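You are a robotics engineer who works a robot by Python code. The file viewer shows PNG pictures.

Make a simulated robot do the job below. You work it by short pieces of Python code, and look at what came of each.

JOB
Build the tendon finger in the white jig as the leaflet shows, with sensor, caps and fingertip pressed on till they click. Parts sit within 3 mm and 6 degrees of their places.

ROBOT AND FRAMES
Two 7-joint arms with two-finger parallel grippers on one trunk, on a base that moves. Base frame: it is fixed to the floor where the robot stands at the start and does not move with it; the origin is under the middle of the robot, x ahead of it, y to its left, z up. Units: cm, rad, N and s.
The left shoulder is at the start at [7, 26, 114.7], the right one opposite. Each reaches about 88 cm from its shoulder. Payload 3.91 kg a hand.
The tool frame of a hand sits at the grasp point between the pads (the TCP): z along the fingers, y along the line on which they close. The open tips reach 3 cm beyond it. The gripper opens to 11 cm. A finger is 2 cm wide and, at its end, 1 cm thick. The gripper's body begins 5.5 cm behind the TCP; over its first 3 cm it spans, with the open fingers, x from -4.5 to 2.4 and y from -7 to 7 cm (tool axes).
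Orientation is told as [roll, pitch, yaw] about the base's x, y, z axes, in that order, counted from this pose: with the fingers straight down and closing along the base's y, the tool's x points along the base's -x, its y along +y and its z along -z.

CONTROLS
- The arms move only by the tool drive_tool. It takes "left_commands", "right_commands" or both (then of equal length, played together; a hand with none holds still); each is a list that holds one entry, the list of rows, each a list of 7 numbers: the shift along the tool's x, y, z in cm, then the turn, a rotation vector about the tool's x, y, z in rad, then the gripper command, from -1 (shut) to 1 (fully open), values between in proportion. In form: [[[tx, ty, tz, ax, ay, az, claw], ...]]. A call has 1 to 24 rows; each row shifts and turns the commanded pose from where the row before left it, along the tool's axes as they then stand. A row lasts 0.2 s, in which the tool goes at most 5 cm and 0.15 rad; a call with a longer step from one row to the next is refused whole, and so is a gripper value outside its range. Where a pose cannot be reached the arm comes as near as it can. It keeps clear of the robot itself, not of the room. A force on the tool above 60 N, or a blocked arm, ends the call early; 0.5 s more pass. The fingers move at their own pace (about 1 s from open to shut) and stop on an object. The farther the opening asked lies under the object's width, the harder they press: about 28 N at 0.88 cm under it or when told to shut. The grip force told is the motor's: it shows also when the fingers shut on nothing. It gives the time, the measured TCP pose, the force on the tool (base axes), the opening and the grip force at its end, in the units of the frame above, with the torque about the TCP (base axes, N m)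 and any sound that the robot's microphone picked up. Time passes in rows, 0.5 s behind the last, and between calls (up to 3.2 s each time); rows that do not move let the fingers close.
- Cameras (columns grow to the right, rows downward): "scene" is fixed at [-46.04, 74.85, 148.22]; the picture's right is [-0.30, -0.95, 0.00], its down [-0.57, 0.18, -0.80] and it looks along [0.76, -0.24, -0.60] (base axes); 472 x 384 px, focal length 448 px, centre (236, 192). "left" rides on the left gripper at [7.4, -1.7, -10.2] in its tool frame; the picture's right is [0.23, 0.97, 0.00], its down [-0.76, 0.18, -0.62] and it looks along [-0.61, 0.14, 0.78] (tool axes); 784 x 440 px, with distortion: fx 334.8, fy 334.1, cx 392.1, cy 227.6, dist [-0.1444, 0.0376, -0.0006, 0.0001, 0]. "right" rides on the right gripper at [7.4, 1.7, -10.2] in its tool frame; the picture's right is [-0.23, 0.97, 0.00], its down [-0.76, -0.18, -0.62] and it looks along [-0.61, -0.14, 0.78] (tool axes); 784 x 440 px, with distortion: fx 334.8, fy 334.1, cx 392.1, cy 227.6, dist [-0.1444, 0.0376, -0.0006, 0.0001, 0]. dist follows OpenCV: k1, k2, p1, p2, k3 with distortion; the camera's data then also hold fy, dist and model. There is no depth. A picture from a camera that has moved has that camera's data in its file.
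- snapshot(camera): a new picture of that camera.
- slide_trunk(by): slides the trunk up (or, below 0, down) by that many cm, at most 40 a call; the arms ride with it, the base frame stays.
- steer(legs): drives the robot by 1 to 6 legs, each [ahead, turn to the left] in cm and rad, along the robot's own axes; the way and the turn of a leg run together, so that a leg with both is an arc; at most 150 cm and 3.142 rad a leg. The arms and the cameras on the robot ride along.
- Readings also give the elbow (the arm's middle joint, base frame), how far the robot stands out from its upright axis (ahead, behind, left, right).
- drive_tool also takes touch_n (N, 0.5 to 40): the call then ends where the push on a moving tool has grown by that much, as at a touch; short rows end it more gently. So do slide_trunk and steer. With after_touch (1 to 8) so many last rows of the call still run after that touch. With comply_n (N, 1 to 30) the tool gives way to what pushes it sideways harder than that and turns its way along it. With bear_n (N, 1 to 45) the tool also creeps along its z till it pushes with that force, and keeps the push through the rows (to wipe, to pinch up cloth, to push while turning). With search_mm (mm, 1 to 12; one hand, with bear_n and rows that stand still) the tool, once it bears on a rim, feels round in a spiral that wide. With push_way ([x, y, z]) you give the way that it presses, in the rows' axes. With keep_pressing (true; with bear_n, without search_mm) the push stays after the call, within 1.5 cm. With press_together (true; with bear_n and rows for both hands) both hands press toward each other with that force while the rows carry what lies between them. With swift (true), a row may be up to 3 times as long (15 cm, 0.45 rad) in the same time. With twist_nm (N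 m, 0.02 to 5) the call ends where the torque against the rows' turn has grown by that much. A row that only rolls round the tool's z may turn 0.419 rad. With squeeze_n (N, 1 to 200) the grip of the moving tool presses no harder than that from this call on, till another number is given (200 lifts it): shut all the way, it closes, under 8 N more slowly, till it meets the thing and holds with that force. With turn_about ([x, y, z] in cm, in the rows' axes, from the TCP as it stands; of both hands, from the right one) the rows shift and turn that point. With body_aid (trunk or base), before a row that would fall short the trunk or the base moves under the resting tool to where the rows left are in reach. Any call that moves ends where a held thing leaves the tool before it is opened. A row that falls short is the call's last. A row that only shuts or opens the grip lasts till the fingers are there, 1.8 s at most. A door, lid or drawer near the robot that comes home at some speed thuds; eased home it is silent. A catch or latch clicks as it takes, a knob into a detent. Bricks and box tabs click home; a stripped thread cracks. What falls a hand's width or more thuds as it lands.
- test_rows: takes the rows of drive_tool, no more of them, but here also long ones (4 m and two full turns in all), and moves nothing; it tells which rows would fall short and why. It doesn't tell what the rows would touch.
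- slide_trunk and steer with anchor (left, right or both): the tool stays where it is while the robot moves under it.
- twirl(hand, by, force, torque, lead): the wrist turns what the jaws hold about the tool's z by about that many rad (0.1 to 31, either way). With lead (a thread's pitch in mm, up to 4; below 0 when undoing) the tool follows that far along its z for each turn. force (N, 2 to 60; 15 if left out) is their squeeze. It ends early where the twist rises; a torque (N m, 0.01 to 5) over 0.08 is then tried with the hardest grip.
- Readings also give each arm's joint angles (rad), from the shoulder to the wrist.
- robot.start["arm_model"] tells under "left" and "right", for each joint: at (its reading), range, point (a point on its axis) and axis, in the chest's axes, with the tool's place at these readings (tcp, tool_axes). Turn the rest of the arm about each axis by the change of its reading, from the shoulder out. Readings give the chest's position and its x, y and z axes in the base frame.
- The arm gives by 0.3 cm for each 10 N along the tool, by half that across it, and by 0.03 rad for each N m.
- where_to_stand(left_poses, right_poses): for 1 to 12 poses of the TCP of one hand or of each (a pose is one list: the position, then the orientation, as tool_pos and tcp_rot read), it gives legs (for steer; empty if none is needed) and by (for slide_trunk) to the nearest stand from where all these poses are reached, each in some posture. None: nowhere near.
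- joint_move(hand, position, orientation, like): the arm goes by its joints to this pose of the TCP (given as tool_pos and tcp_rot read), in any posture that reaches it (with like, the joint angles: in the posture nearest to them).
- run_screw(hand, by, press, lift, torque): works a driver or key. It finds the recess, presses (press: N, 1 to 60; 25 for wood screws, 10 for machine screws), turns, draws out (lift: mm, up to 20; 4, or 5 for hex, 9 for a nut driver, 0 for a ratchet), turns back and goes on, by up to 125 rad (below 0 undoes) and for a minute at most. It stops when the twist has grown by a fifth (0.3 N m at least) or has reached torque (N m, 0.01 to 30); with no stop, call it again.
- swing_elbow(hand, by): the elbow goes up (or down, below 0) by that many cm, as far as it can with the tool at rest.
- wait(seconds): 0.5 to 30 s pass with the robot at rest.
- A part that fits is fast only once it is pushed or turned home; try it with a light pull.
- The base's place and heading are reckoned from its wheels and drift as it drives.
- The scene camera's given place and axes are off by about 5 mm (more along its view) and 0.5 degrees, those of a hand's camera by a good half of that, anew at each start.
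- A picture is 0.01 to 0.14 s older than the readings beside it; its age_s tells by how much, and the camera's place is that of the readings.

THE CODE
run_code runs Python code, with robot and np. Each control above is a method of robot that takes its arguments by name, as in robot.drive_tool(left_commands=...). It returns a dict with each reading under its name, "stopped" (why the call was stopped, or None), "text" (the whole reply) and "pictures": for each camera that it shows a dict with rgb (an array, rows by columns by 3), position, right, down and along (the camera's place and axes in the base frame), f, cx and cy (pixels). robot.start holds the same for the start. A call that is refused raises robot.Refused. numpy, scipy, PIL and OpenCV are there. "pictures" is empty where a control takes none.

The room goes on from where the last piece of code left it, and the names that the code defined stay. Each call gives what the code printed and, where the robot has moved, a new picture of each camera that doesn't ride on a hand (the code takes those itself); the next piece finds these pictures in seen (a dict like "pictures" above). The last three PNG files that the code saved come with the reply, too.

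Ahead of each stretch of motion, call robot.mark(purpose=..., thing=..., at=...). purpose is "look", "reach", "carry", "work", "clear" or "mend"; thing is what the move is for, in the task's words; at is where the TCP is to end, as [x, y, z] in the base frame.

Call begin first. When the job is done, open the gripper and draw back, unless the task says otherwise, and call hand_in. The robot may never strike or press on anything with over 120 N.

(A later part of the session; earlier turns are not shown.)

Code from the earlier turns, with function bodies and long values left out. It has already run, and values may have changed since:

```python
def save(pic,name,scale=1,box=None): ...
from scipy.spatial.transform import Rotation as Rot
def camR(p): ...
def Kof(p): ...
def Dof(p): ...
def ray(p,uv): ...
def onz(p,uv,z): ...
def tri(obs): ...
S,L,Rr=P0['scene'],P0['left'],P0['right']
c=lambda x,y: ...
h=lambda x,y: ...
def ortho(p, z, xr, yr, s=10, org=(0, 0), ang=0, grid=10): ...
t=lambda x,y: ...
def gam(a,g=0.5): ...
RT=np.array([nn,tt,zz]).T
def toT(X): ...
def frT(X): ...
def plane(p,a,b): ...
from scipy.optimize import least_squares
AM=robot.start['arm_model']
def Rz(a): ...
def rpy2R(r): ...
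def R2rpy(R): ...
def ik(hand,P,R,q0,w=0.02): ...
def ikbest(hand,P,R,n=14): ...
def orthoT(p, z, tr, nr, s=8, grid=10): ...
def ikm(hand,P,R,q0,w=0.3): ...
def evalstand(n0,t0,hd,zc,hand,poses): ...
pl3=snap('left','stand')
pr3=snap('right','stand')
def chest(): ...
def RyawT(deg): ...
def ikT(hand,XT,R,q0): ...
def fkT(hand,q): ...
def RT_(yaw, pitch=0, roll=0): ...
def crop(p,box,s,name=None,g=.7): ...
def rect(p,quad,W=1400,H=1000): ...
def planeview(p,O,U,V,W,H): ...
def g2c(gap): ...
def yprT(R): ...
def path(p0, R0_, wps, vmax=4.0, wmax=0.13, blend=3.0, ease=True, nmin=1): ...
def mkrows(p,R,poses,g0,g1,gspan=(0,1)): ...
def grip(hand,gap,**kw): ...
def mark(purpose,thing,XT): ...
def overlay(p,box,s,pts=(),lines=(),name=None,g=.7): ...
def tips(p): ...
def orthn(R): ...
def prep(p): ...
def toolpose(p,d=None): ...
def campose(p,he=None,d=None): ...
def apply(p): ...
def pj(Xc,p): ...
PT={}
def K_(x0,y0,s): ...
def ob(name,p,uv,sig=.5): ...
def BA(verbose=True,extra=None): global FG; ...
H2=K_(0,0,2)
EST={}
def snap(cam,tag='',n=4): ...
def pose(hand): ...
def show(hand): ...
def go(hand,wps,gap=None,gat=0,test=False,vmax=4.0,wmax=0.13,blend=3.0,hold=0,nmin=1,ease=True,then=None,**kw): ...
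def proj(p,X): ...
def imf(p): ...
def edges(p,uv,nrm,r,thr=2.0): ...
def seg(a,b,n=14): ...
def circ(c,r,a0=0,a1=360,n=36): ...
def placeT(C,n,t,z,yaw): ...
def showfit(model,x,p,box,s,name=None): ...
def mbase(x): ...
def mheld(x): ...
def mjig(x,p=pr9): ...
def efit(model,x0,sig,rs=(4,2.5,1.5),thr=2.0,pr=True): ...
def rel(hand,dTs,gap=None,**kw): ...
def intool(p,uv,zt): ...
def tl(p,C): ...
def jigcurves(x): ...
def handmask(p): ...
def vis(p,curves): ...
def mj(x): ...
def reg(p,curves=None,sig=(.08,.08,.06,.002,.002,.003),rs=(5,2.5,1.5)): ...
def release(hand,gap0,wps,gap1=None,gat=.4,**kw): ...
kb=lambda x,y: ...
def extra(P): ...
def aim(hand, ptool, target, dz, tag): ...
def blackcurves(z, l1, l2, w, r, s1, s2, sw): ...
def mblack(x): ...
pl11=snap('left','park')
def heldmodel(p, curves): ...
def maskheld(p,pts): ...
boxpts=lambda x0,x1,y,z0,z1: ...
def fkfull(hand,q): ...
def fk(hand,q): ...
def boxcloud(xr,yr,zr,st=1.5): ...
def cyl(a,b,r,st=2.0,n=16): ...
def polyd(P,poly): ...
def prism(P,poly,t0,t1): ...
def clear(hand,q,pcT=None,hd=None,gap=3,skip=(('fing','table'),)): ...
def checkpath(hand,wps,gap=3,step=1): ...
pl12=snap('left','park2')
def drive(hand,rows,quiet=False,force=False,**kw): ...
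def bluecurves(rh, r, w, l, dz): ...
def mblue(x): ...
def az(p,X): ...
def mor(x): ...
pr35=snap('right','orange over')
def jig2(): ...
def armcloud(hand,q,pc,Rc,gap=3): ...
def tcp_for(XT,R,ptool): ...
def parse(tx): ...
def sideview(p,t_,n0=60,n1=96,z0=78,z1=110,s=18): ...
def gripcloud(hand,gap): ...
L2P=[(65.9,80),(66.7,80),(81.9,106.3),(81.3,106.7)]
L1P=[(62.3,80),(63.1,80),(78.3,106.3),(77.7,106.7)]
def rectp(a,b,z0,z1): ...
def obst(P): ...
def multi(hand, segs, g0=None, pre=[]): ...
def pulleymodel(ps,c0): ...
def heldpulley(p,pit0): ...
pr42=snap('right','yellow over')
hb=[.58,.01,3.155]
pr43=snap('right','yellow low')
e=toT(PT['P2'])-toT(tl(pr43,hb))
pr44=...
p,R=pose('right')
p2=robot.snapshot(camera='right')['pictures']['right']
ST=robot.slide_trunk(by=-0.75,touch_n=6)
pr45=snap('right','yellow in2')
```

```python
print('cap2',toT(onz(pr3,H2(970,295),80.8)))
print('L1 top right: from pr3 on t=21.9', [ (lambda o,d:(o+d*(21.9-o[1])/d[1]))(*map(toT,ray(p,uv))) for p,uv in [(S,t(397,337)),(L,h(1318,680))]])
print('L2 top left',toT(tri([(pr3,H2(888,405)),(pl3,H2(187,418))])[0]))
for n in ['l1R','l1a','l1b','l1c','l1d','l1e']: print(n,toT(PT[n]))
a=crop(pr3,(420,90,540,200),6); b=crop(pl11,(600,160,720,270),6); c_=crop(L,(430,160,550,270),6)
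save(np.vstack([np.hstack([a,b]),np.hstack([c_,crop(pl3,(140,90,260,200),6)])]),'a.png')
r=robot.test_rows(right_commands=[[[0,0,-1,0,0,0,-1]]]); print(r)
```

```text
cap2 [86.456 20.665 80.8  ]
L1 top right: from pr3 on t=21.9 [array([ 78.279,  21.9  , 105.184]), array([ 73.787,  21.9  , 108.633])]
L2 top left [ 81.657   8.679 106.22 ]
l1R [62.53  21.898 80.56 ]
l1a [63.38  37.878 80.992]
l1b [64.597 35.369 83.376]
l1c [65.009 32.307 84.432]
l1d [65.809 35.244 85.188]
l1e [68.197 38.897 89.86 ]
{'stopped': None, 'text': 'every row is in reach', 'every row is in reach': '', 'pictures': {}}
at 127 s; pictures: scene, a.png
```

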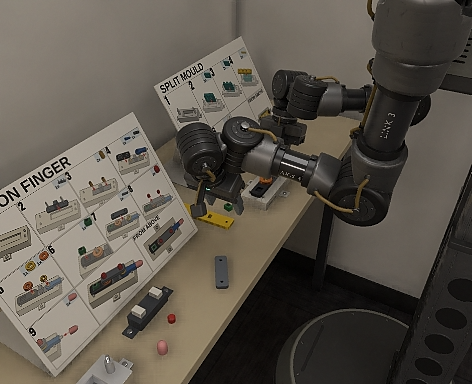

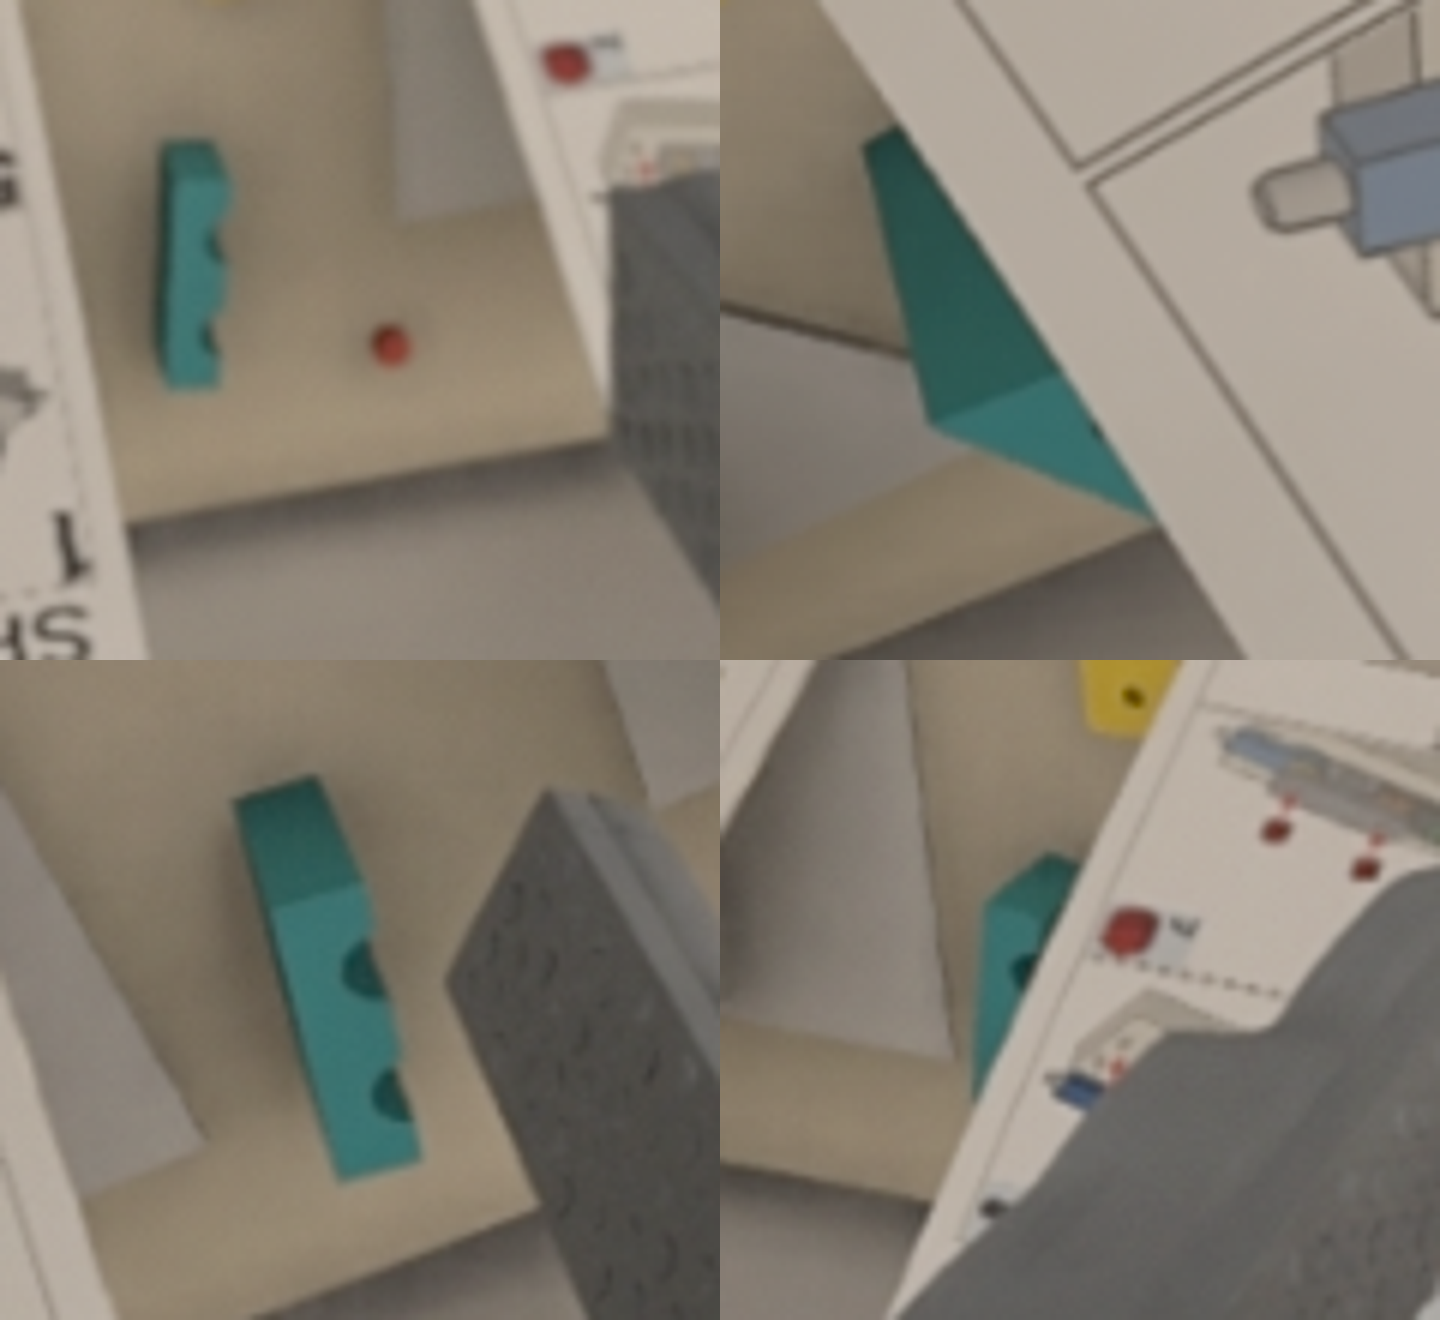

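```python
C2=np.array([86.45,20.67,80.0])
def ikq5(hand,P,R,q0,q5):
    lo,hi=np.array(AM[hand]['range']).T
    def f(q):
        p,Rq,_=fk(hand,q); return np.r_[p-P,20*Rot.from_matrix(Rq@R.T).as_rotvec(),3*(q[4]-q5)]
    s=least_squares(f,np.clip(q0,lo+.03,hi-.03),bounds=(lo+.02,hi-.02),max_nfev=40); return s.x,np.linalg.norm(s.fun[:6])
def sweepclear(hand,q,pcT,dzs=(0,2,4,6,8,10,12,14,16,18,21,24),gap=3):
    cl=armcloud(hand,q,np.array(pcT,float),np.eye(3),gap); out=[]
    for k_,v in cl.items():
        P=np.vstack([v+[0,0,dz] for dz in dzs])
        for o,d in {'back':94-P[:,0],'leaf2':prism(P,L2P,-33.1,9.0),'leaf1':prism(P,L1P,21.8,64.2)}.items(): out.append((round(float(d.min()),1),k_,o,dzs[d.argmin()//len(v)]))
    return sorted(out)
res=[]
import time; t0=time.time()
for n0,zc in [(18.45,116),(18.45,128),(34,140)]:
  for yaw in [-20,0,20,40]:
    for pit in [0,12]:
      R=RT_(yaw,pit); X=tcp_for(C2+[0,0,.25],R,(.2,0,2.98)); pcT=np.array([n0,0,zc])
      for q5 in [-1.2,-.6,0,.6,1.2]:
        q,e=ikq5('left',X-pcT,RT.T@R,[.9,0,0,.7,q5,-1.5,0],q5)
        if e<.2: c_=sweepclear('left',q,pcT); res.append((c_[0][0],n0,zc,yaw,pit,q.round(2),c_[:3]))
print(time.time()-t0)
for key in [(18.45,116),(18.45,128),(34,140)]:
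    for r in sorted([r for r in res if r[1:3]==key],key=lambda r:-r[0])[:6]: print(r)
```

```text
5.068841457366943
(0.6, 18.45, 116, 0, 0, array([ 1.06, -0.09, -0.4 ,  0.66,  1.2 , -1.9 , -0.9 ]), [(0.6, 'fore', 'leaf1', 0), (1.1, 'j5', 'leaf2', 2), (1.3, 'j6', 'back', 0)])
(0.5, 18.45, 116, 20, 0, array([ 1.06, -0.09, -0.4 ,  0.66,  1.2 , -1.9 , -0.55]), [(0.5, 'fore', 'leaf1', 0), (1.2, 'j5', 'leaf2', 2), (1.4, 'j6', 'back', 0)])
(0.5, 18.45, 116, 40, 0, array([ 1.05, -0.09, -0.4 ,  0.67,  1.2 , -1.9 , -0.2 ]), [(0.5, 'fore', 'leaf1', 0), (1.3, 'j5', 'leaf2', 2), (1.4, 'j6', 'back', 0)])
(0.3, 18.45, 116, 20, 12, array([ 0.9 ,  0.01, -0.59,  1.06,  1.2 , -1.91, -0.38]), [(0.3, 'fore', 'leaf1', 0), (0.3, 'j6', 'leaf1', 2), (1.2, 'j5', 'leaf2', 0)])
(-0.0, 18.45, 116, 40, 12, array([ 0.94,  0.01, -0.67,  0.98,  1.2 , -1.93, -0.01]), [(-0.0, 'j5', 'leaf2', 0), (0.7, 'cam', 'leaf2', 12), (0.7, 'fore', 'leaf1', 0)])
(-0.1, 18.45, 116, 40, 12, array([ 0.84,  0.02, -0.47,  1.17,  0.6 , -1.89,  0.46]), [(-0.1, 'fore', 'leaf1', 0), (0.4, 'j6', 'leaf1', 4), (0.7, 'cam', 'leaf2', 12)])
(0.7, 18.45, 128, 40, 12, array([ 0.75, -0.09, -0.29,  0.88,  0.6 , -1.5 ,  0.38]), [(0.7, 'cam', 'leaf2', 12), (0.7, 'j6', 'leaf1', 6), (0.8, 'body', 'leaf1', 14)])
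(0.2, 18.45, 128, 0, 0, array([ 0.92, -0.14, -0.04,  0.58,  0.6 , -1.48, -0.46]), [(0.2, 'fore', 'leaf1', 0), (1.1, 'j5', 'leaf1', 6), (1.5, 'cam', 'leaf1', 10)])
(0.2, 18.45, 128, 20, 0, array([ 0.92, -0.14, -0.04,  0.58,  0.6 , -1.48, -0.11]), [(0.2, 'fore', 'leaf1', 0), (1.0, 'j5', 'leaf1', 6), (1.9, 'j6', 'back', 0)])
(0.1, 18.45, 128, 40, 0, array([ 0.91, -0.14, -0.05,  0.58,  0.6 , -1.49,  0.24]), [(0.1, 'fore', 'leaf1', 0), (0.9, 'j5', 'leaf1', 6), (1.9, 'body', 'back', 0)])
(-0.1, 18.45, 128, 40, 12, array([ 1.14,  0.11, -1.06,  0.51, -1.2 , -0.75,  2.39]), [(-0.1, 'fore', 'leaf1', 0), (0.7, 'cam', 'leaf2', 12), (0.7, 'j6', 'leaf1', 4)])
(-0.1, 18.45, 128, 40, 12, array([ 1.03, -0.33,  0.54,  0.51,  1.2 , -0.76, -0.53]), [(-0.1, 'j5', 'leaf2', 2), (0.2, 'fore', 'leaf2', 0), (0.7, 'cam', 'leaf2', 12)])
(0.7, 34, 140, 40, 0, array([ 0.46, -0.22, -0.03,  1.02,  1.2 , -1.38, -0.37]), [(0.7, 'j5', 'leaf2', 6), (1.5, 'fore', 'leaf2', 2), (1.5, 'j6', 'back', 0)])
(0.6, 34, 140, 0, 0, array([ 0.47, -0.22, -0.03,  1.02,  1.2 , -1.38, -1.07]), [(0.6, 'j5', 'leaf2', 6), (1.4, 'fore', 'leaf2', 2), (1.4, 'j6', 'back', 0)])
(0.6, 34, 140, 20, 0, array([ 0.47, -0.22, -0.03,  1.02,  1.2 , -1.38, -0.72]), [(0.6, 'j5', 'leaf2', 6), (1.4, 'j6', 'back', 0), (1.5, 'fore', 'leaf2', 2)])
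(0.4, 34, 140, 40, 12, array([ 0.28,  0.01, -0.42,  1.32,  0.6 , -1.46,  0.51]), [(0.4, 'j6', 'leaf1', 4), (0.7, 'cam', 'leaf2', 12), (0.8, 'body', 'leaf1', 14)])
(-0.1, 34, 140, 20, 12, array([ 0.36, -0.38,  0.2 ,  1.24,  1.13, -1.04, -0.89]), [(-0.1, 'j5', 'leaf2', 4), (0.1, 'j6', 'leaf1', 2), (0.2, 'fore', 'leaf2', 0)])
(-0.2, 34, 140, 0, 0, array([ 0.35, -0.08, -0.19,  1.2 ,  0.6 , -1.56, -0.39]), [(-0.2, 'fore', 'leaf1', 0), (0.5, 'j5', 'leaf1', 4), (1.5, 'cam', 'leaf1', 10)])
at 127 s; pictures: none, as the robot has not moved
```

```python
def ikq3(hand,P,R,q0,q3):
    lo,hi=np.array(AM[hand]['range']).T
    def f(q):
        p,Rq,_=fk(hand,q); return np.r_[p-P,20*Rot.from_matrix(Rq@R.T).as_rotvec(),10*(q[2]-q3)]
    s=least_squares(f,np.clip(q0,lo+.03,hi-.03),bounds=(lo+.02,hi-.02),max_nfev=40); return s.x,np.linalg.norm(s.fun)
def obs3(c_): return [x for x in c_ if x[2] in ('back','leaf1','leaf2')]
for n0,zc in [(18.45,112),(18.45,122),(28,115),(28,128),(36,125),(36,138)]:
  res=[]
  for yaw in [-90,-10,10]:
      R=RT_(yaw,0); X=C2+[0,0,3.25]; pcT=np.array([n0,0,zc])
      for q3 in [-2.4,-2.1,-1.8,-1.5,-1.2,1.5,1.8,2.1,2.4]:
        q,e=ikq3('left',X-pcT,RT.T@R,[1.5,.3 if q3<0 else -.2,q3,.8,np.sign(q3)*1.1,0.1,1.2 if yaw==-90 else 2.5],q3)
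        if e<.2: c_=obs3(clear('left',q,pcT)); res.append((c_[0][0],yaw,q.round(2),c_[:3]))
  print(n0,zc)
  for r in res: print('  ',*r[1:])
```

```text
18.45 112
   -90 [ 1.76  0.09 -2.4   0.9  -0.99  0.63  0.92] [(1.0, 'fore', 'leaf1'), (1.7, 'j6', 'back'), (1.8, 'body', 'back')]
   -90 [ 1.66  0.1  -2.1   0.72 -1.28  0.45  0.66] [(0.6, 'fore', 'leaf1'), (1.5, 'j6', 'back'), (1.8, 'body', 'back')]
   -90 [ 1.59  0.1  -1.81  0.57 -1.45  0.2   0.48] [(0.4, 'fore', 'leaf1'), (1.8, 'j6', 'back'), (1.9, 'body', 'back')]
   -90 [ 1.59 -0.28  1.81  0.58  1.45  0.2   2.83] [(0.8, 'fore', 'leaf1'), (1.9, 'body', 'back'), (2.1, 'j6', 'back')]
   -90 [ 1.66 -0.27  2.1   0.71  1.29  0.43  2.67] [(0.3, 'fore', 'leaf1'), (1.6, 'j5', 'leaf1'), (1.6, 'j6', 'back')]
   -90 [ 1.76 -0.26  2.4   0.88  1.03  0.62  2.43] [(-0.0, 'j5', 'leaf1'), (0.2, 'fore', 'leaf1'), (1.6, 'j6', 'back')]
   -10 [ 1.76  0.09 -2.4   0.9  -0.99  0.63  2.32] [(1.0, 'fore', 'leaf1'), (1.7, 'j6', 'back'), (2.1, 'j5', 'leaf1')]
   -10 [ 1.66  0.1  -2.1   0.72 -1.28  0.45  2.06] [(0.6, 'fore', 'leaf1'), (1.5, 'j6', 'back'), (2.8, 'body', 'back')]
   -10 [ 1.59  0.1  -1.81  0.57 -1.45  0.2   1.88] [(0.4, 'fore', 'leaf1'), (1.8, 'j6', 'back'), (2.9, 'body', 'back')]
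   10 [ 1.76  0.09 -2.4   0.9  -0.99  0.63  2.67] [(1.0, 'fore', 'leaf1'), (1.7, 'j6', 'back'), (2.1, 'j5', 'leaf1')]
   10 [ 1.66  0.1  -2.1   0.72 -1.28  0.45  2.4 ] [(0.6, 'fore', 'leaf1'), (1.5, 'j6', 'back'), (2.8, 'body', 'back')]
   10 [ 1.59  0.1  -1.81  0.57 -1.45  0.2   2.23] [(0.4, 'fore', 'leaf1'), (1.8, 'j6', 'back'), (2.9, 'body', 'back')]
18.45 122
   -90 [ 1.54  0.04 -2.4   0.68 -0.94  0.59  0.85] [(1.4, 'fore', 'leaf1'), (1.6, 'j6', 'back'), (1.8, 'body', 'back')]
   -90 [ 1.42 -0.03 -2.1   0.32 -1.23  0.44  0.47] [(1.4, 'fore', 'leaf1'), (1.8, 'j6', 'back'), (1.9, 'body', 'back')]
   -90 [ 1.42 -0.14  2.1   0.32  1.22  0.46  2.84] [(0.6, 'fore', 'leaf1'), (1.8, 'body', 'back'), (2.0, 'j6', 'back')]
   -90 [ 1.54 -0.21  2.4   0.68  0.94  0.59  2.46] [(0.3, 'j5', 'leaf1'), (0.7, 'fore', 'leaf1'), (1.5, 'j6', 'back')]
   -10 [ 1.54  0.04 -2.4   0.68 -0.94  0.59  2.25] [(1.4, 'fore', 'leaf1'), (1.7, 'j6', 'back'), (2.7, 'j5', 'leaf1')]
   -10 [ 1.42 -0.03 -2.1   0.32 -1.23  0.44  1.86] [(1.4, 'fore', 'leaf1'), (1.8, 'j6', 'back'), (2.9, 'body', 'back')]
   10 [ 1.54  0.04 -2.4   0.68 -0.94  0.59  2.6 ] [(1.4, 'fore', 'leaf1'), (1.7, 'j6', 'back'), (2.7, 'j5', 'leaf1')]
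   10 [ 1.42 -0.03 -2.1   0.32 -1.23  0.44  2.21] [(1.4, 'fore', 'leaf1'), (1.8, 'j6', 'back'), (2.9, 'body', 'back')]
28 115
   -90 [ 1.86  0.26 -2.4   1.51 -0.83  0.32  1.25] [(1.1, 'j5', 'leaf1'), (1.8, 'body', 'back'), (2.5, 'j6', 'back')]
   -90 [ 1.73  0.35 -2.1   1.45 -1.11  0.2   1.11] [(1.8, 'body', 'back'), (1.8, 'j5', 'leaf1'), (2.1, 'j6', 'back')]
   -90 [ 1.59  0.4  -1.8   1.39 -1.35  0.05  1.  ] [(1.8, 'body', 'back'), (1.9, 'fore', 'leaf1'), (1.9, 'j5', 'back')]
   -10 [ 1.86  0.26 -2.4   1.51 -0.83  0.32  2.65] [(1.1, 'j5', 'leaf1'), (2.5, 'j6', 'back'), (2.8, 'body', 'back')]
   -10 [ 1.73  0.35 -2.1   1.45 -1.11  0.2   2.51] [(1.8, 'j5', 'leaf1'), (2.1, 'j6', 'back'), (2.8, 'body', 'back')]
   -10 [ 1.59  0.39 -1.8   1.39 -1.35  0.05  2.4 ] [(1.9, 'fore', 'leaf1'), (1.9, 'j5', 'back'), (1.9, 'j6', 'back')]
   10 [ 1.86  0.26 -2.39  1.5  -0.84  0.32  2.98] [(1.2, 'j5', 'leaf1'), (2.4, 'j6', 'back'), (2.7, 'body', 'back')]
   10 [ 1.73  0.35 -2.1   1.45 -1.11  0.2   2.86] [(1.8, 'j5', 'leaf1'), (2.1, 'j6', 'back'), (2.8, 'body', 'back')]
   10 [ 1.59  0.39 -1.8   1.39 -1.35  0.05  2.75] [(1.9, 'fore', 'leaf1'), (1.9, 'j5', 'back'), (1.9, 'j6', 'back')]
28 128
   -90 [ 1.57  0.21 -2.4   1.27 -0.76  0.21  1.15] [(1.7, 'j5', 'leaf1'), (1.8, 'body', 'back'), (2.2, 'j6', 'back')]
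   -90 [ 1.45  0.29 -2.1   1.21 -1.    0.08  0.98] [(1.8, 'body', 'back'), (1.8, 'j6', 'back'), (2.1, 'j5', 'back')]
   -90 [ 1.33  0.33 -1.8   1.15 -1.2  -0.08  0.83] [(1.1, 'j5', 'back'), (1.6, 'j6', 'back'), (1.8, 'body', 'back')]
   -90 [ 1.21  0.34 -1.5   1.08 -1.36 -0.27  0.7 ] [(0.3, 'j5', 'back'), (1.5, 'j6', 'back'), (1.8, 'body', 'back')]
   -10 [ 1.57  0.21 -2.4   1.27 -0.76  0.21  2.55] [(1.7, 'j5', 'leaf1'), (2.2, 'j6', 'back'), (2.8, 'body', 'back')]
   -10 [ 1.45  0.29 -2.1   1.21 -1.    0.08  2.37] [(1.8, 'j6', 'back'), (2.1, 'j5', 'back'), (2.8, 'body', 'back')]
   -10 [ 1.33  0.33 -1.8   1.15 -1.2  -0.08  2.23] [(1.1, 'j5', 'back'), (1.6, 'j6', 'back'), (2.8, 'body', 'back')]
   -10 [ 1.21  0.34 -1.5   1.08 -1.36 -0.27  2.1 ] [(0.3, 'j5', 'back'), (1.6, 'j6', 'back'), (2.0, 'fore', 'leaf1')]
   10 [ 1.57  0.21 -2.4   1.27 -0.76  0.21  2.9 ] [(1.7, 'j5', 'leaf1'), (2.2, 'j6', 'back'), (2.8, 'body', 'back')]
   10 [ 1.45  0.29 -2.1   1.21 -1.    0.08  2.72] [(1.8, 'j6', 'back'), (2.1, 'j5', 'back'), (2.8, 'body', 'back')]
   10 [ 1.33  0.33 -1.8   1.15 -1.2  -0.08  2.57] [(1.1, 'j5', 'back'), (1.6, 'j6', 'back'), (2.8, 'body', 'back')]
   10 [ 1.21  0.34 -1.5   1.08 -1.36 -0.27  2.45] [(0.3, 'j5', 'back'), (1.6, 'j6', 'back'), (2.0, 'fore', 'leaf1')]
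36 125
   -90 [ 1.68  0.31 -2.4   1.7  -0.77  0.01  1.35] [(1.8, 'body', 'back'), (2.2, 'j5', 'back'), (2.8, 'j6', 'back')]
   -90 [ 1.53  0.42 -2.1   1.67 -1.03 -0.09  1.23] [(1.2, 'j5', 'back'), (1.8, 'body', 'back'), (2.4, 'j6', 'back')]
   -90 [ 1.37  0.48 -1.8   1.63 -1.26 -0.2   1.14] [(0.3, 'j5', 'back'), (1.8, 'body', 'back'), (2.2, 'j6', 'back')]
   -10 [ 1.68  0.31 -2.4   1.7  -0.77  0.01  2.74] [(2.2, 'j5', 'back'), (2.8, 'body', 'back'), (2.8, 'j6', 'back')]
   -10 [ 1.53  0.42 -2.1   1.67 -1.03 -0.09  2.63] [(1.2, 'j5', 'back'), (2.4, 'j6', 'back'), (2.8, 'body', 'back')]
   -10 [ 1.37  0.48 -1.8   1.63 -1.26 -0.2   2.54] [(0.3, 'j5', 'back'), (2.2, 'j6', 'back'), (2.8, 'body', 'back')]
   10 [ 1.53  0.42 -2.1   1.67 -1.03 -0.09  2.98] [(1.2, 'j5', 'back'), (2.4, 'j6', 'back'), (2.8, 'body', 'back')]
   10 [ 1.37  0.48 -1.8   1.63 -1.26 -0.2   2.89] [(0.3, 'j5', 'back'), (2.2, 'j6', 'back'), (2.8, 'body', 'back')]
36 138
   -90 [ 1.37  0.25 -2.4   1.36 -0.67 -0.04  1.18] [(1.5, 'j5', 'back'), (1.8, 'body', 'back'), (2.3, 'j6', 'back')]
   -90 [ 1.25  0.34 -2.1   1.32 -0.88 -0.15  1.01] [(0.6, 'j5', 'back'), (1.8, 'body', 'back'), (1.9, 'j6', 'back')]
   -90 [ 1.11  0.39 -1.8   1.28 -1.06 -0.29  0.86] [(-0.1, 'j5', 'back'), (1.7, 'j6', 'back'), (1.8, 'body', 'back')]
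   -90 [ 0.98  0.41 -1.5   1.23 -1.2  -0.45  0.72] [(-0.5, 'j5', 'back'), (1.6, 'j6', 'back'), (1.8, 'body', 'back')]
   -90 [ 0.84  0.39 -1.2   1.19 -1.33 -0.62  0.6 ] [(-0.5, 'j5', 'back'), (1.6, 'j6', 'back'), (1.8, 'body', 'back')]
   -10 [ 1.37  0.25 -2.4   1.36 -0.67 -0.04  2.58] [(1.5, 'j5', 'back'), (2.3, 'j6', 'back'), (2.8, 'body', 'back')]
   -10 [ 1.25  0.34 -2.1   1.32 -0.88 -0.15  2.41] [(0.6, 'j5', 'back'), (1.9, 'j6', 'back'), (2.8, 'body', 'back')]
   -10 [ 1.11  0.39 -1.8   1.28 -1.06 -0.29  2.26] [(-0.1, 'j5', 'back'), (1.7, 'j6', 'back'), (2.7, 'fore', 'back')]
   -10 [ 0.98  0.41 -1.5   1.23 -1.21 -0.45  2.12] [(-0.5, 'j5', 'back'), (1.6, 'j6', 'back'), (2.5, 'fore', 'back')]
   -10 [ 0.84  0.39 -1.2   1.19 -1.33 -0.62  1.99] [(-0.5, 'j5', 'back'), (1.6, 'j6', 'back'), (1.7, 'fore', 'leaf1')]
   10 [ 1.37  0.25 -2.4   1.36 -0.67 -0.04  2.93] [(1.5, 'j5', 'back'), (2.3, 'j6', 'back'), (2.8, 'body', 'back')]
   10 [ 1.25  0.34 -2.1   1.32 -0.88 -0.15  2.76] [(0.6, 'j5', 'back'), (1.9, 'j6', 'back'), (2.8, 'body', 'back')]
   10 [ 1.11  0.39 -1.8   1.28 -1.06 -0.29  2.61] [(-0.1, 'j5', 'back'), (1.7, 'j6', 'back'), (2.7, 'fore', 'back')]
   10 [ 0.98  0.41 -1.5   1.23 -1.21 -0.45  2.47] [(-0.5, 'j5', 'back'), (1.6, 'j6', 'back'), (2.5, 'fore', 'back')]
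   10 [ 0.84  0.39 -1.2   1.19 -1.33 -0.62  2.34] [(-0.5, 'j5', 'back'), (1.6, 'j6', 'back'), (1.7, 'fore', 'leaf1')]
at 127 s; pictures: none, as the robot has not moved
```

```python
for n0,zc in [(18.45,122),(18.45,130),(26,136),(30,140)]:
  print(n0,zc)
  for yaw,pit in [(-90,-14),(-80,-14)]:
      R=RT_(yaw,pit); X=tcp_for(C2+[0,0,.3],R,(-.2,0,2.98)); pcT=np.array([n0,0,zc])
      for q5 in [-.8,-.4,0,.4,.8]:
        q,e=ikq5('left',X-pcT,RT.T@R,[.9,0,0,.7,q5,-1.5,-1.5],q5)
        print('  ',yaw,pit,'e%.1f'%e,q.round(2),sweepclear('left',q,pcT)[:4])
```

```text
18.45 122
   -90 -14 e0.0 [ 0.98 -0.03 -0.19  0.66 -0.8  -1.71 -0.65] [(-0.3, 'fore', 'leaf1', 2), (-0.2, 'j5', 'leaf1', 2), (1.5, 'j6', 'back', 0), (1.8, 'body', 'back', 0)]
   -90 -14 e0.0 [ 0.9  -0.03 -0.24  0.82 -0.4  -1.77 -1.01] [(-0.4, 'fore', 'leaf1', 2), (-0.2, 'j5', 'leaf1', 2), (1.8, 'body', 'back', 0), (1.9, 'j6', 'back', 0)]
   -90 -14 e0.0 [ 0.88 -0.04 -0.34  0.86 -0.   -1.78 -1.33] [(-0.2, 'fore', 'leaf1', 2), (0.0, 'j5', 'leaf1', 10), (1.8, 'body', 'back', 0), (2.4, 'j6', 'leaf2', 2)]
   -90 -14 e0.0 [ 0.9  -0.05 -0.44  0.82  0.4  -1.77 -1.65] [(0.9, 'fore', 'leaf1', 0), (1.7, 'j5', 'leaf2', 0), (1.8, 'body', 'back', 0), (1.8, 'j5', 'leaf1', 10)]
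   -90 -14 e0.0 [ 0.95 -0.11 -0.49  0.67  0.8  -1.71 -2.01] [(-0.2, 'j5', 'leaf2', 2), (0.2, 'fore', 'leaf2', 0), (1.8, 'body', 'back', 0), (2.1, 'j6', 'back', 0)]
   -80 -14 e0.0 [ 1.04 -0.03 -0.2   0.54 -0.8  -1.68 -0.48] [(-0.2, 'fore', 'leaf1', 0), (0.6, 'j5', 'leaf1', 4), (0.6, 'j6', 'back', 0), (1.0, 'body', 'back', 0)]
   -80 -14 e0.0 [ 0.94 -0.04 -0.22  0.74 -0.4  -1.77 -0.84] [(-0.3, 'fore', 'leaf1', 6), (-0.1, 'j5', 'leaf1', 0), (1.0, 'body', 'back', 0), (1.0, 'j6', 'back', 0)]
   -80 -14 e0.0 [ 0.91 -0.05 -0.32  0.79 -0.   -1.78 -1.17] [(-0.3, 'fore', 'leaf1', 4), (0.3, 'j5', 'leaf1', 10), (1.0, 'body', 'back', 0), (2.0, 'j6', 'back', 0)]
   -80 -14 e0.0 [ 0.93 -0.07 -0.42  0.74  0.4  -1.77 -1.5 ] [(1.0, 'body', 'back', 0), (1.2, 'fore', 'leaf1', 0), (1.4, 'j5', 'leaf2', 0), (2.2, 'j5', 'leaf1', 10)]
   -80 -14 e0.0 [ 1.   -0.14 -0.44  0.54  0.8  -1.68 -1.86] [(-0.3, 'j5', 'leaf2', 0), (-0.1, 'fore', 'leaf2', 2), (1.0, 'body', 'back', 0), (1.2, 'j6', 'back', 0)]
18.45 130
   -90 -14 e0.4 [ 1.1  -0.05 -0.53  0.19 -0.67 -1.22 -0.65] [(-0.4, 'j5', 'leaf1', 2), (-0.1, 'fore', 'leaf1', 0), (2.0, 'j6', 'back', 0), (2.1, 'body', 'back', 0)]
   -90 -14 e0.0 [ 0.98 -0.04 -0.39  0.42 -0.4  -1.42 -0.93] [(-0.3, 'fore', 'leaf1', 0), (-0.3, 'j5', 'leaf1', 2), (1.7, 'j6', 'back', 0), (1.8, 'body', 'back', 0)]
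   -90 -14 e0.0 [ 0.91 -0.07 -0.36  0.53 -0.   -1.49 -1.3 ] [(-0.1, 'j5', 'leaf1', 6), (0.1, 'fore', 'leaf1', 0), (1.8, 'body', 'back', 0), (2.4, 'j6', 'leaf2', 2)]
   -90 -14 e0.0 [ 0.94 -0.14 -0.32  0.42  0.4  -1.42 -1.67] [(1.2, 'j5', 'leaf2', 0), (1.8, 'body', 'back', 0), (2.1, 'fore', 'leaf2', 0), (2.1, 'j6', 'leaf2', 6)]
   -90 -14 e0.4 [ 1.04 -0.21 -0.15  0.19  0.67 -1.22 -1.95] [(-0.2, 'j5', 'leaf2', 0), (1.0, 'fore', 'leaf2', 0), (2.1, 'body', 'back', 0), (2.3, 'body', 'leaf1', 16)]
   -80 -14 e0.7 [ 1.09 -0.06 -0.46  0.19 -0.58 -1.28 -0.58] [(-0.3, 'j5', 'leaf1', 2), (-0.1, 'fore', 'leaf1', 0), (1.5, 'j6', 'back', 0), (1.6, 'body', 'back', 0)]
   -80 -14 e0.2 [ 1.08 -0.08 -0.4   0.18 -0.37 -1.32 -0.8 ] [(-0.3, 'j5', 'leaf1', 4), (-0.1, 'fore', 'leaf1', 0), (1.1, 'body', 'back', 0), (1.1, 'j6', 'back', 0)]
   -80 -14 e0.0 [ 0.99 -0.1  -0.33  0.35  0.   -1.43 -1.14] [(0.1, 'fore', 'leaf1', 0), (0.3, 'j5', 'leaf1', 4), (1.0, 'body', 'back', 0), (1.8, 'j6', 'back', 0)]
   -80 -14 e0.2 [ 1.05 -0.17 -0.25  0.18  0.37 -1.32 -1.48] [(1.1, 'body', 'back', 0), (1.2, 'j5', 'leaf2', 0), (1.9, 'fore', 'leaf2', 0), (2.6, 'j6', 'leaf2', 6)]
   -80 -14 e0.7 [ 1.05 -0.2  -0.18  0.19  0.58 -1.28 -1.7 ] [(0.3, 'j5', 'leaf2', 0), (1.0, 'fore', 'leaf2', 0), (1.6, 'body', 'back', 0), (2.4, 'cam', 'leaf1', 10)]
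26 136
   -90 -14 e0.0 [ 0.74  0.05 -0.41  0.76 -0.8  -1.48 -0.5 ] [(-0.2, 'fore', 'leaf1', 0), (0.7, 'j5', 'leaf1', 2), (1.6, 'j6', 'back', 0), (1.8, 'body', 'back', 0)]
   -90 -14 e0.0 [ 0.65  0.02 -0.37  0.89 -0.4  -1.57 -0.89] [(-0.3, 'fore', 'leaf1', 2), (-0.3, 'j5', 'leaf1', 6), (1.7, 'j6', 'back', 0), (1.8, 'body', 'back', 0)]
   -90 -14 e0.0 [ 0.61 -0.   -0.41  0.93  0.   -1.58 -1.24] [(-0.3, 'fore', 'leaf1', 0), (-0.1, 'j5', 'leaf1', 8), (1.8, 'body', 'back', 0), (2.4, 'j6', 'back', 0)]
   -90 -14 e0.0 [ 0.62 -0.04 -0.45  0.89  0.4  -1.57 -1.59] [(1.3, 'fore', 'leaf1', 0), (1.6, 'j5', 'leaf1', 8), (1.8, 'body', 'back', 0), (1.9, 'j5', 'leaf2', 0)]
   -90 -14 e0.0 [ 0.66 -0.12 -0.41  0.76  0.8  -1.48 -1.97] [(-0.3, 'j5', 'leaf2', 0), (0.1, 'fore', 'leaf2', 0), (1.8, 'body', 'back', 0), (2.2, 'j6', 'back', 0)]
   -80 -14 e0.0 [ 0.77  0.03 -0.39  0.67 -0.8  -1.47 -0.35] [(-0.3, 'fore', 'leaf1', 2), (0.7, 'j6', 'back', 0), (1.0, 'body', 'back', 0), (1.1, 'j5', 'leaf1', 6)]
   -80 -14 e0.0 [ 0.68  0.01 -0.35  0.82 -0.4  -1.57 -0.74] [(-0.2, 'fore', 'leaf1', 0), (-0.1, 'j5', 'leaf1', 4), (0.8, 'j6', 'back', 0), (1.0, 'body', 'back', 0)]
   -80 -14 e0.0 [ 0.64 -0.02 -0.39  0.87 -0.   -1.59 -1.08] [(-0.3, 'fore', 'leaf1', 2), (0.1, 'j5', 'leaf1', 6), (1.0, 'body', 'back', 0), (1.6, 'j6', 'back', 0)]
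   -80 -14 e0.0 [ 0.65 -0.06 -0.43  0.82  0.4  -1.57 -1.43] [(1.0, 'body', 'back', 0), (1.1, 'fore', 'leaf1', 0), (1.7, 'j5', 'leaf2', 0), (2.0, 'j5', 'leaf1', 8)]
   -80 -14 e0.0 [ 0.7  -0.14 -0.38  0.67  0.8  -1.47 -1.82] [(-0.3, 'fore', 'leaf2', 0), (-0.3, 'j5', 'leaf2', 2), (1.0, 'body', 'back', 0), (1.3, 'j6', 'back', 0)]
30 140
   -90 -14 e0.0 [ 0.62  0.08 -0.46  0.85 -0.8  -1.45 -0.45] [(-0.1, 'fore', 'leaf1', 0), (0.8, 'j5', 'leaf1', 6), (1.7, 'j6', 'back', 0), (1.8, 'body', 'back', 0)]
   -90 -14 e0.0 [ 0.54  0.05 -0.41  0.97 -0.4  -1.53 -0.84] [(-0.3, 'fore', 'leaf1', 2), (-0.2, 'j5', 'leaf1', 2), (1.6, 'j6', 'back', 0), (1.8, 'body', 'back', 0)]
   -90 -14 e0.0 [ 0.5   0.02 -0.44  1.    0.   -1.54 -1.2 ] [(-0.3, 'fore', 'leaf1', 0), (0.0, 'j5', 'leaf1', 4), (1.8, 'body', 'back', 0), (2.3, 'j6', 'back', 0)]
   -90 -14 e0.0 [ 0.5  -0.02 -0.47  0.97  0.4  -1.53 -1.55] [(1.2, 'fore', 'leaf1', 0), (1.4, 'j5', 'leaf1', 8), (1.8, 'body', 'back', 0), (2.0, 'j6', 'leaf2', 4)]
   -90 -14 e0.0 [ 0.54 -0.1  -0.43  0.85  0.8  -1.45 -1.95] [(-0.3, 'j5', 'leaf2', 0), (0.5, 'fore', 'leaf2', 0), (1.8, 'body', 'back', 0), (2.3, 'j6', 'back', 0)]
   -80 -14 e0.0 [ 0.65  0.06 -0.43  0.78 -0.8  -1.45 -0.3 ] [(-0.4, 'fore', 'leaf1', 2), (0.8, 'j6', 'back', 0), (1.0, 'body', 'back', 0), (1.4, 'j5', 'leaf1', 6)]
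   -80 -14 e0.0 [ 0.56  0.03 -0.39  0.91 -0.4  -1.54 -0.69] [(-0.2, 'fore', 'leaf1', 4), (-0.1, 'j5', 'leaf1', 4), (0.7, 'j6', 'back', 0), (1.0, 'body', 'back', 0)]
   -80 -14 e0.0 [ 0.53  0.01 -0.42  0.95 -0.   -1.56 -1.05] [(-0.3, 'fore', 'leaf1', 0), (-0.0, 'j5', 'leaf1', 6), (1.0, 'body', 'back', 0), (1.5, 'j6', 'back', 0)]
   -80 -14 e0.0 [ 0.53 -0.04 -0.45  0.91  0.4  -1.54 -1.4 ] [(0.9, 'fore', 'leaf1', 0), (1.0, 'body', 'back', 0), (1.7, 'j5', 'leaf1', 8), (1.8, 'j5', 'leaf2', 0)]
   -80 -14 e0.0 [ 0.57 -0.12 -0.4   0.78  0.8  -1.45 -1.79] [(-0.3, 'j5', 'leaf2', 0), (-0.1, 'fore', 'leaf2', 0), (1.0, 'body', 'back', 0), (1.4, 'j6', 'back', 0)]
at 127 s; pictures: none, as the robot has not moved
```

```python
for X,R in [((45,-20,92),RT_(55,28)),((46,-21,92),RT_(45,32))]:
    wps=[((55.7,-6.3,90.5),None),(X,R)]
    checkpath('right',wps,4,2); go('right',wps,test=True,vmax=3,blend=1.5)
k12=K_(290,130,7); c4=[toT(onz(pl12,k12(*uv),81.3)) for uv in [(983,178),(1114,238),(1045,297),(912,238)]]; print(np.array(c4),np.mean(c4,0))
```

```text
[55.7 -6.  88.5] [89. 16.  0.] e0.0 [ 0.1  -0.05 -0.71  1.73  1.28 -1.82 -2.1 ] [(8.8, 'fing', 'foot2'), (8.9, 'fing', 'leaf2')]
[ 52.5 -10.4  90.9] [79. 20. -1.] e0.0 [ 0.01  0.1  -0.73  1.99  1.32 -1.85 -1.92] [(12.8, 'fing', 'foot2'), (12.8, 'fing', 'leaf2')]
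[ 48.2 -15.9  91.5] [66. 24. -1.] e0.0 [-0.21  0.09 -0.51  2.19  1.42 -1.78 -2.  ] [(15.5, 'body', 'table'), (15.8, 'cam', 'table')]
[ 45. -20.  92.] [55. 28.  0.] e0.0 [-0.36 -0.07 -0.19  2.29  1.42 -1.79 -2.2 ] [(15.7, 'body', 'table'), (16.7, 'cam', 'table')]
9 every row is in reach
[55.7 -6.  88.4] [89. 16.  0.] e0.0 [ 0.1  -0.05 -0.71  1.72  1.28 -1.82 -2.11] [(8.7, 'fing', 'foot2'), (8.8, 'fing', 'leaf2')]
[53.7 -9.3 90.8] [81. 19. -1.] e0.0 [ 0.04  0.07 -0.73  1.94  1.32 -1.85 -1.94] [(11.7, 'fing', 'foot2'), (11.7, 'fing', 'leaf2')]
[ 50.9 -13.6  91.2] [68. 24. -2.] e0.0 [-0.13  0.06 -0.56  2.1   1.42 -1.77 -2.  ] [(14.2, 'fing', 'leaf2'), (14.3, 'fing', 'foot2')]
[ 48.1 -17.8  91.7] [55. 29. -1.] e0.0 [-0.29 -0.13 -0.22  2.22  1.42 -1.73 -2.2 ] [(15.3, 'body', 'table'), (15.4, 'cam', 'table')]
[ 46. -21.  92.] [45. 32. -0.] e0.0 [-0.33 -0.3   0.08  2.28  1.42 -1.78 -2.39] [(15.4, 'body', 'table'), (16.2, 'cam', 'table')]
9 right hand would fall short: row 8, 9 (row 8: the arm would meet the robot's body; short by 1.6 cm and 0.07 rad; another posture of the arm reaches the last pose; with body_aid the robot looks for a place from which the rows are in reach)
[[59.921 12.378 81.3  ]
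 [61.546 11.895 81.3  ]
 [61.205 10.613 81.3  ]
 [59.509 11.129 81.3  ]] [60.546 11.504 81.3  ]
at 127 s; pictures: scene
```

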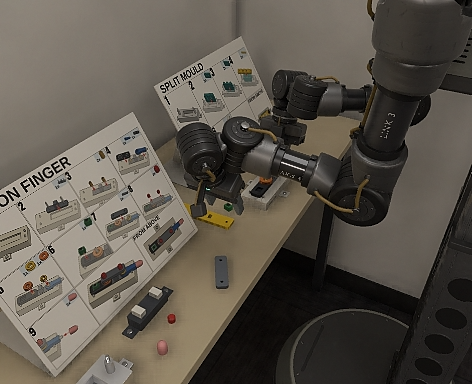

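```python
mark('clear','yellow pulley',(45,-20,92))
release('right',3.6,[((55.7,-6.3,90.5),None),((45,-20,92),RT_(55,28))],gap1=8,vmax=3,blend=1.5)
pr46=snap('right','rest'); save(gam(pr46['rgb'],.8),'a.png',2)
wps=[((59.5,14,87.3),RT_(-55,8)),((60.55,11.5,86.0),RT_(-16.7))]
checkpath('left',wps,2.8,2)
mark('reach','green sensor',(60.55,11.5,83.7))
go('left',wps,gap=2.8,vmax=3)
pl14=snap('left','sensor hover'); save(gam(pl14['rgb'],.8),'b.png',2)
```

```text
t=129.3 right T [ 45.   -19.99  92.12] ypr [55.1 28.  -0.4] F [ 0.2 -0.7  0.6] M [ 0.04 -0.02 -0.03] gap 7.95 gf 0.1 | q [-0.37 -0.16 -0.1   2.29  1.31 -1.78 -2.22] elb [ 14. -20. 104.] zc 140.22 stop: None []
[57.  19.7 89.9] [-87.  25.  -1.] e0.0 [-0.   -0.2   0.11  1.88  0.64 -1.96 -2.23] [(6.2, 'fing', 'leaf1'), (6.7, 'body', 'leaf1')]
[58.  17.4 88.9] [-74.  18.  -2.] e0.0 [-0.03 -0.14 -0.09  1.86  0.7  -1.81 -1.88] [(5.8, 'fing', 'leaf1'), (6.3, 'body', 'leaf1')]
[58.9 15.4 87.9] [-61.  11.  -1.] e0.0 [ 0.01 -0.03 -0.36  1.81  0.79 -1.73 -1.48] [(6.1, 'fing', 'leaf1'), (6.2, 'body', 'leaf1')]
[59.6 13.8 87.2] [-48.   7.  -0.] e0.0 [ 0.09  0.04 -0.57  1.73  0.88 -1.73 -1.13] [(6.4, 'body', 'leaf1'), (6.7, 'fing', 'leaf1')]
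[60.1 12.6 86.6] [-34.   4.  -1.] e0.0 [ 0.16  0.06 -0.69  1.65  0.98 -1.75 -0.88] [(6.6, 'body', 'leaf1'), (6.7, 'fing', 'foot2')]
[60.5 11.7 86.1] [-20.   1.  -0.] e0.0 [ 0.22  0.05 -0.77  1.57  1.06 -1.79 -0.64] [(5.9, 'fing', 'foot2'), (5.9, 'fing', 'leaf2')]
Traceback (most recent call last):
  File "code82", line 8, in <module>
    go('left',wps,gap=2.8,vmax=3)
    ~~^^^^^^^^^^^^^^^^^^^^^^^^^^^
  File "code22", line 34, in go
    return drive(hand,rows,**kw)
  File "code54", line 6, in drive
    if 'every row is in reach' not in tx: raise RuntimeError('not run: '+tx)
                                          ^^^^^^^^^^^^^^^^^^^^^^^^^^^^^^^^^^
RuntimeError: not run: left hand would fall short: row 11, 12 (row 11: the arm would meet the robot's body; short by 0.3 cm and 0.07 rad; another posture of the arm reaches the last pose; with body_aid the robot looks for a place from which the rows are in reach)
at 129 s; pictures: scene, a.png
```

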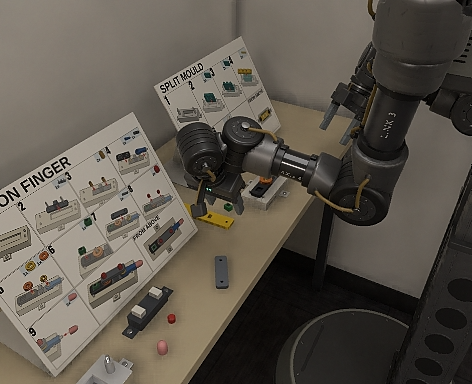

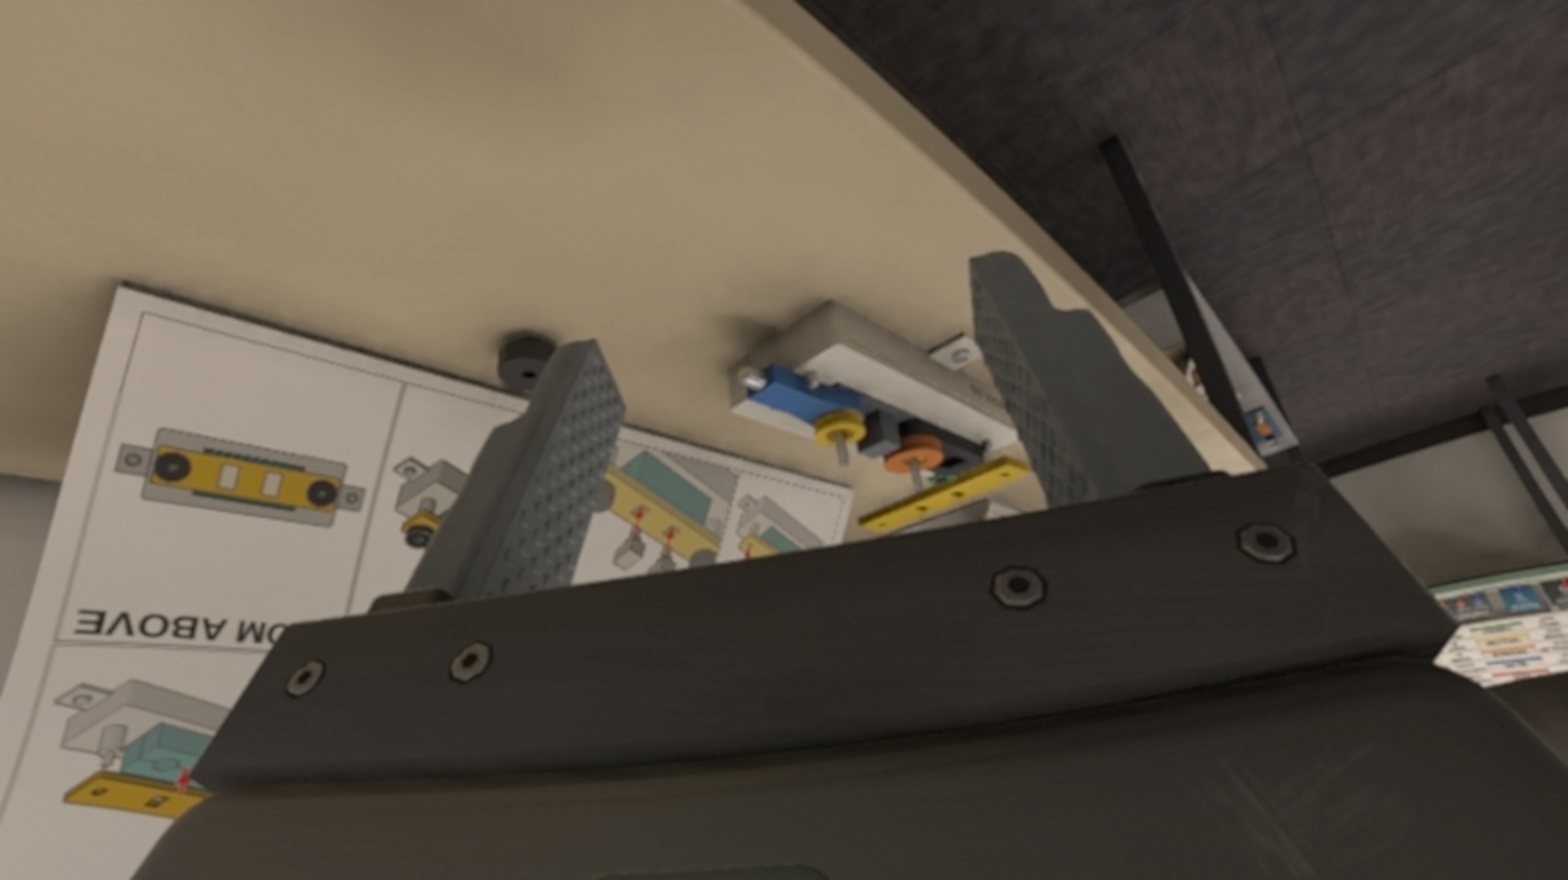

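```python
for pit,pit2 in [(3,0),(5,0),(6,3),(8,6)]:
    go('left',[((59.5,14,86.8),RT_(-55,10)),((60.4,11.5,85.5),RT_(-16.7,pit)),((60.58,11.4,83.7),RT_(-16.7,pit2))],test=True,vmax=3,blend=.5)
```

```text
12 every row is in reach
13 every row is in reach
12 every row is in reach
12 every row is in reach
at 129 s; pictures: scene
```

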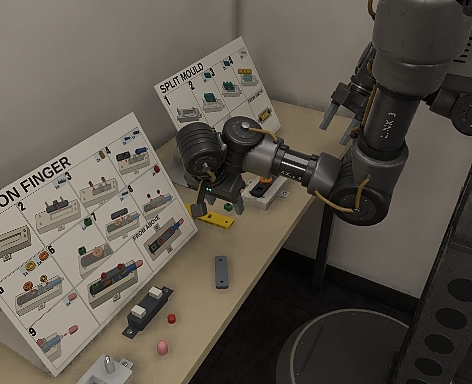

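```python
mark('reach','green sensor',(60.55,11.5,83.7))
go('left',[((59.5,14,86.8),RT_(-55,10)),((60.4,11.5,85.5),RT_(-16.7,4))],gap=2.8,vmax=3)
pl14=snap('left','sensor hover')
def senscurves(l,w,h):
    return {'F':seg((l,-w+.1,0),(l,w-.1,0),10),'L':seg((-l+.1,w,0),(l-.1,w,0),10),'R':seg((-l+.1,-w,0),(l-.1,-w,0),10),'N':seg((-l,-w+.1,0),(-l,w-.1,0),10),'Nb':seg((-l,-w+.1,-h),(-l,w-.1,-h),10),'Rb':seg((-l+.1,-w,-h),(l-.1,-w,-h),10),'Lb':seg((-l+.1,w,-h),(l-.1,w,-h),10)}
uses=[(pl14,['F','L','N','Nb']),(pl12,['F','R','Lb','Nb']),(pr35,['L','Rb','N'])]
def msens(x):
    Cs=senscurves(*x[4:]); return [(p,placeT(Cs[k],*x[:4])) for p,ks in uses for k in ks]
xs=efit(msens,[60.57,11.4,81.2,-16.7,.87,.68,1.2],[.3,.3,.1,4,.1,.1,.1],rs=(5,3,1.5))
showfit(msens,xs,pl14,(320,90,470,220),8,'a.png');
```

```text
t=132.1 left T [60.41 11.49 85.57] ypr [-16.8   4.1   0.3] F [-0.2 -0.8  0.9] M [-0.02  0.01 -0.03] gap 2.78 gf 0.0 | q [ 0.2   0.02 -0.77  1.56  1.16 -1.7  -0.69] elb [ 35.  25. 104.] zc 140.23 stop: None []
fit [ 60.518  11.42   81.205 -15.921   0.893   0.682   1.165] n 110/110 med 0.14 px
at 132 s; pictures: scene, a.png
```

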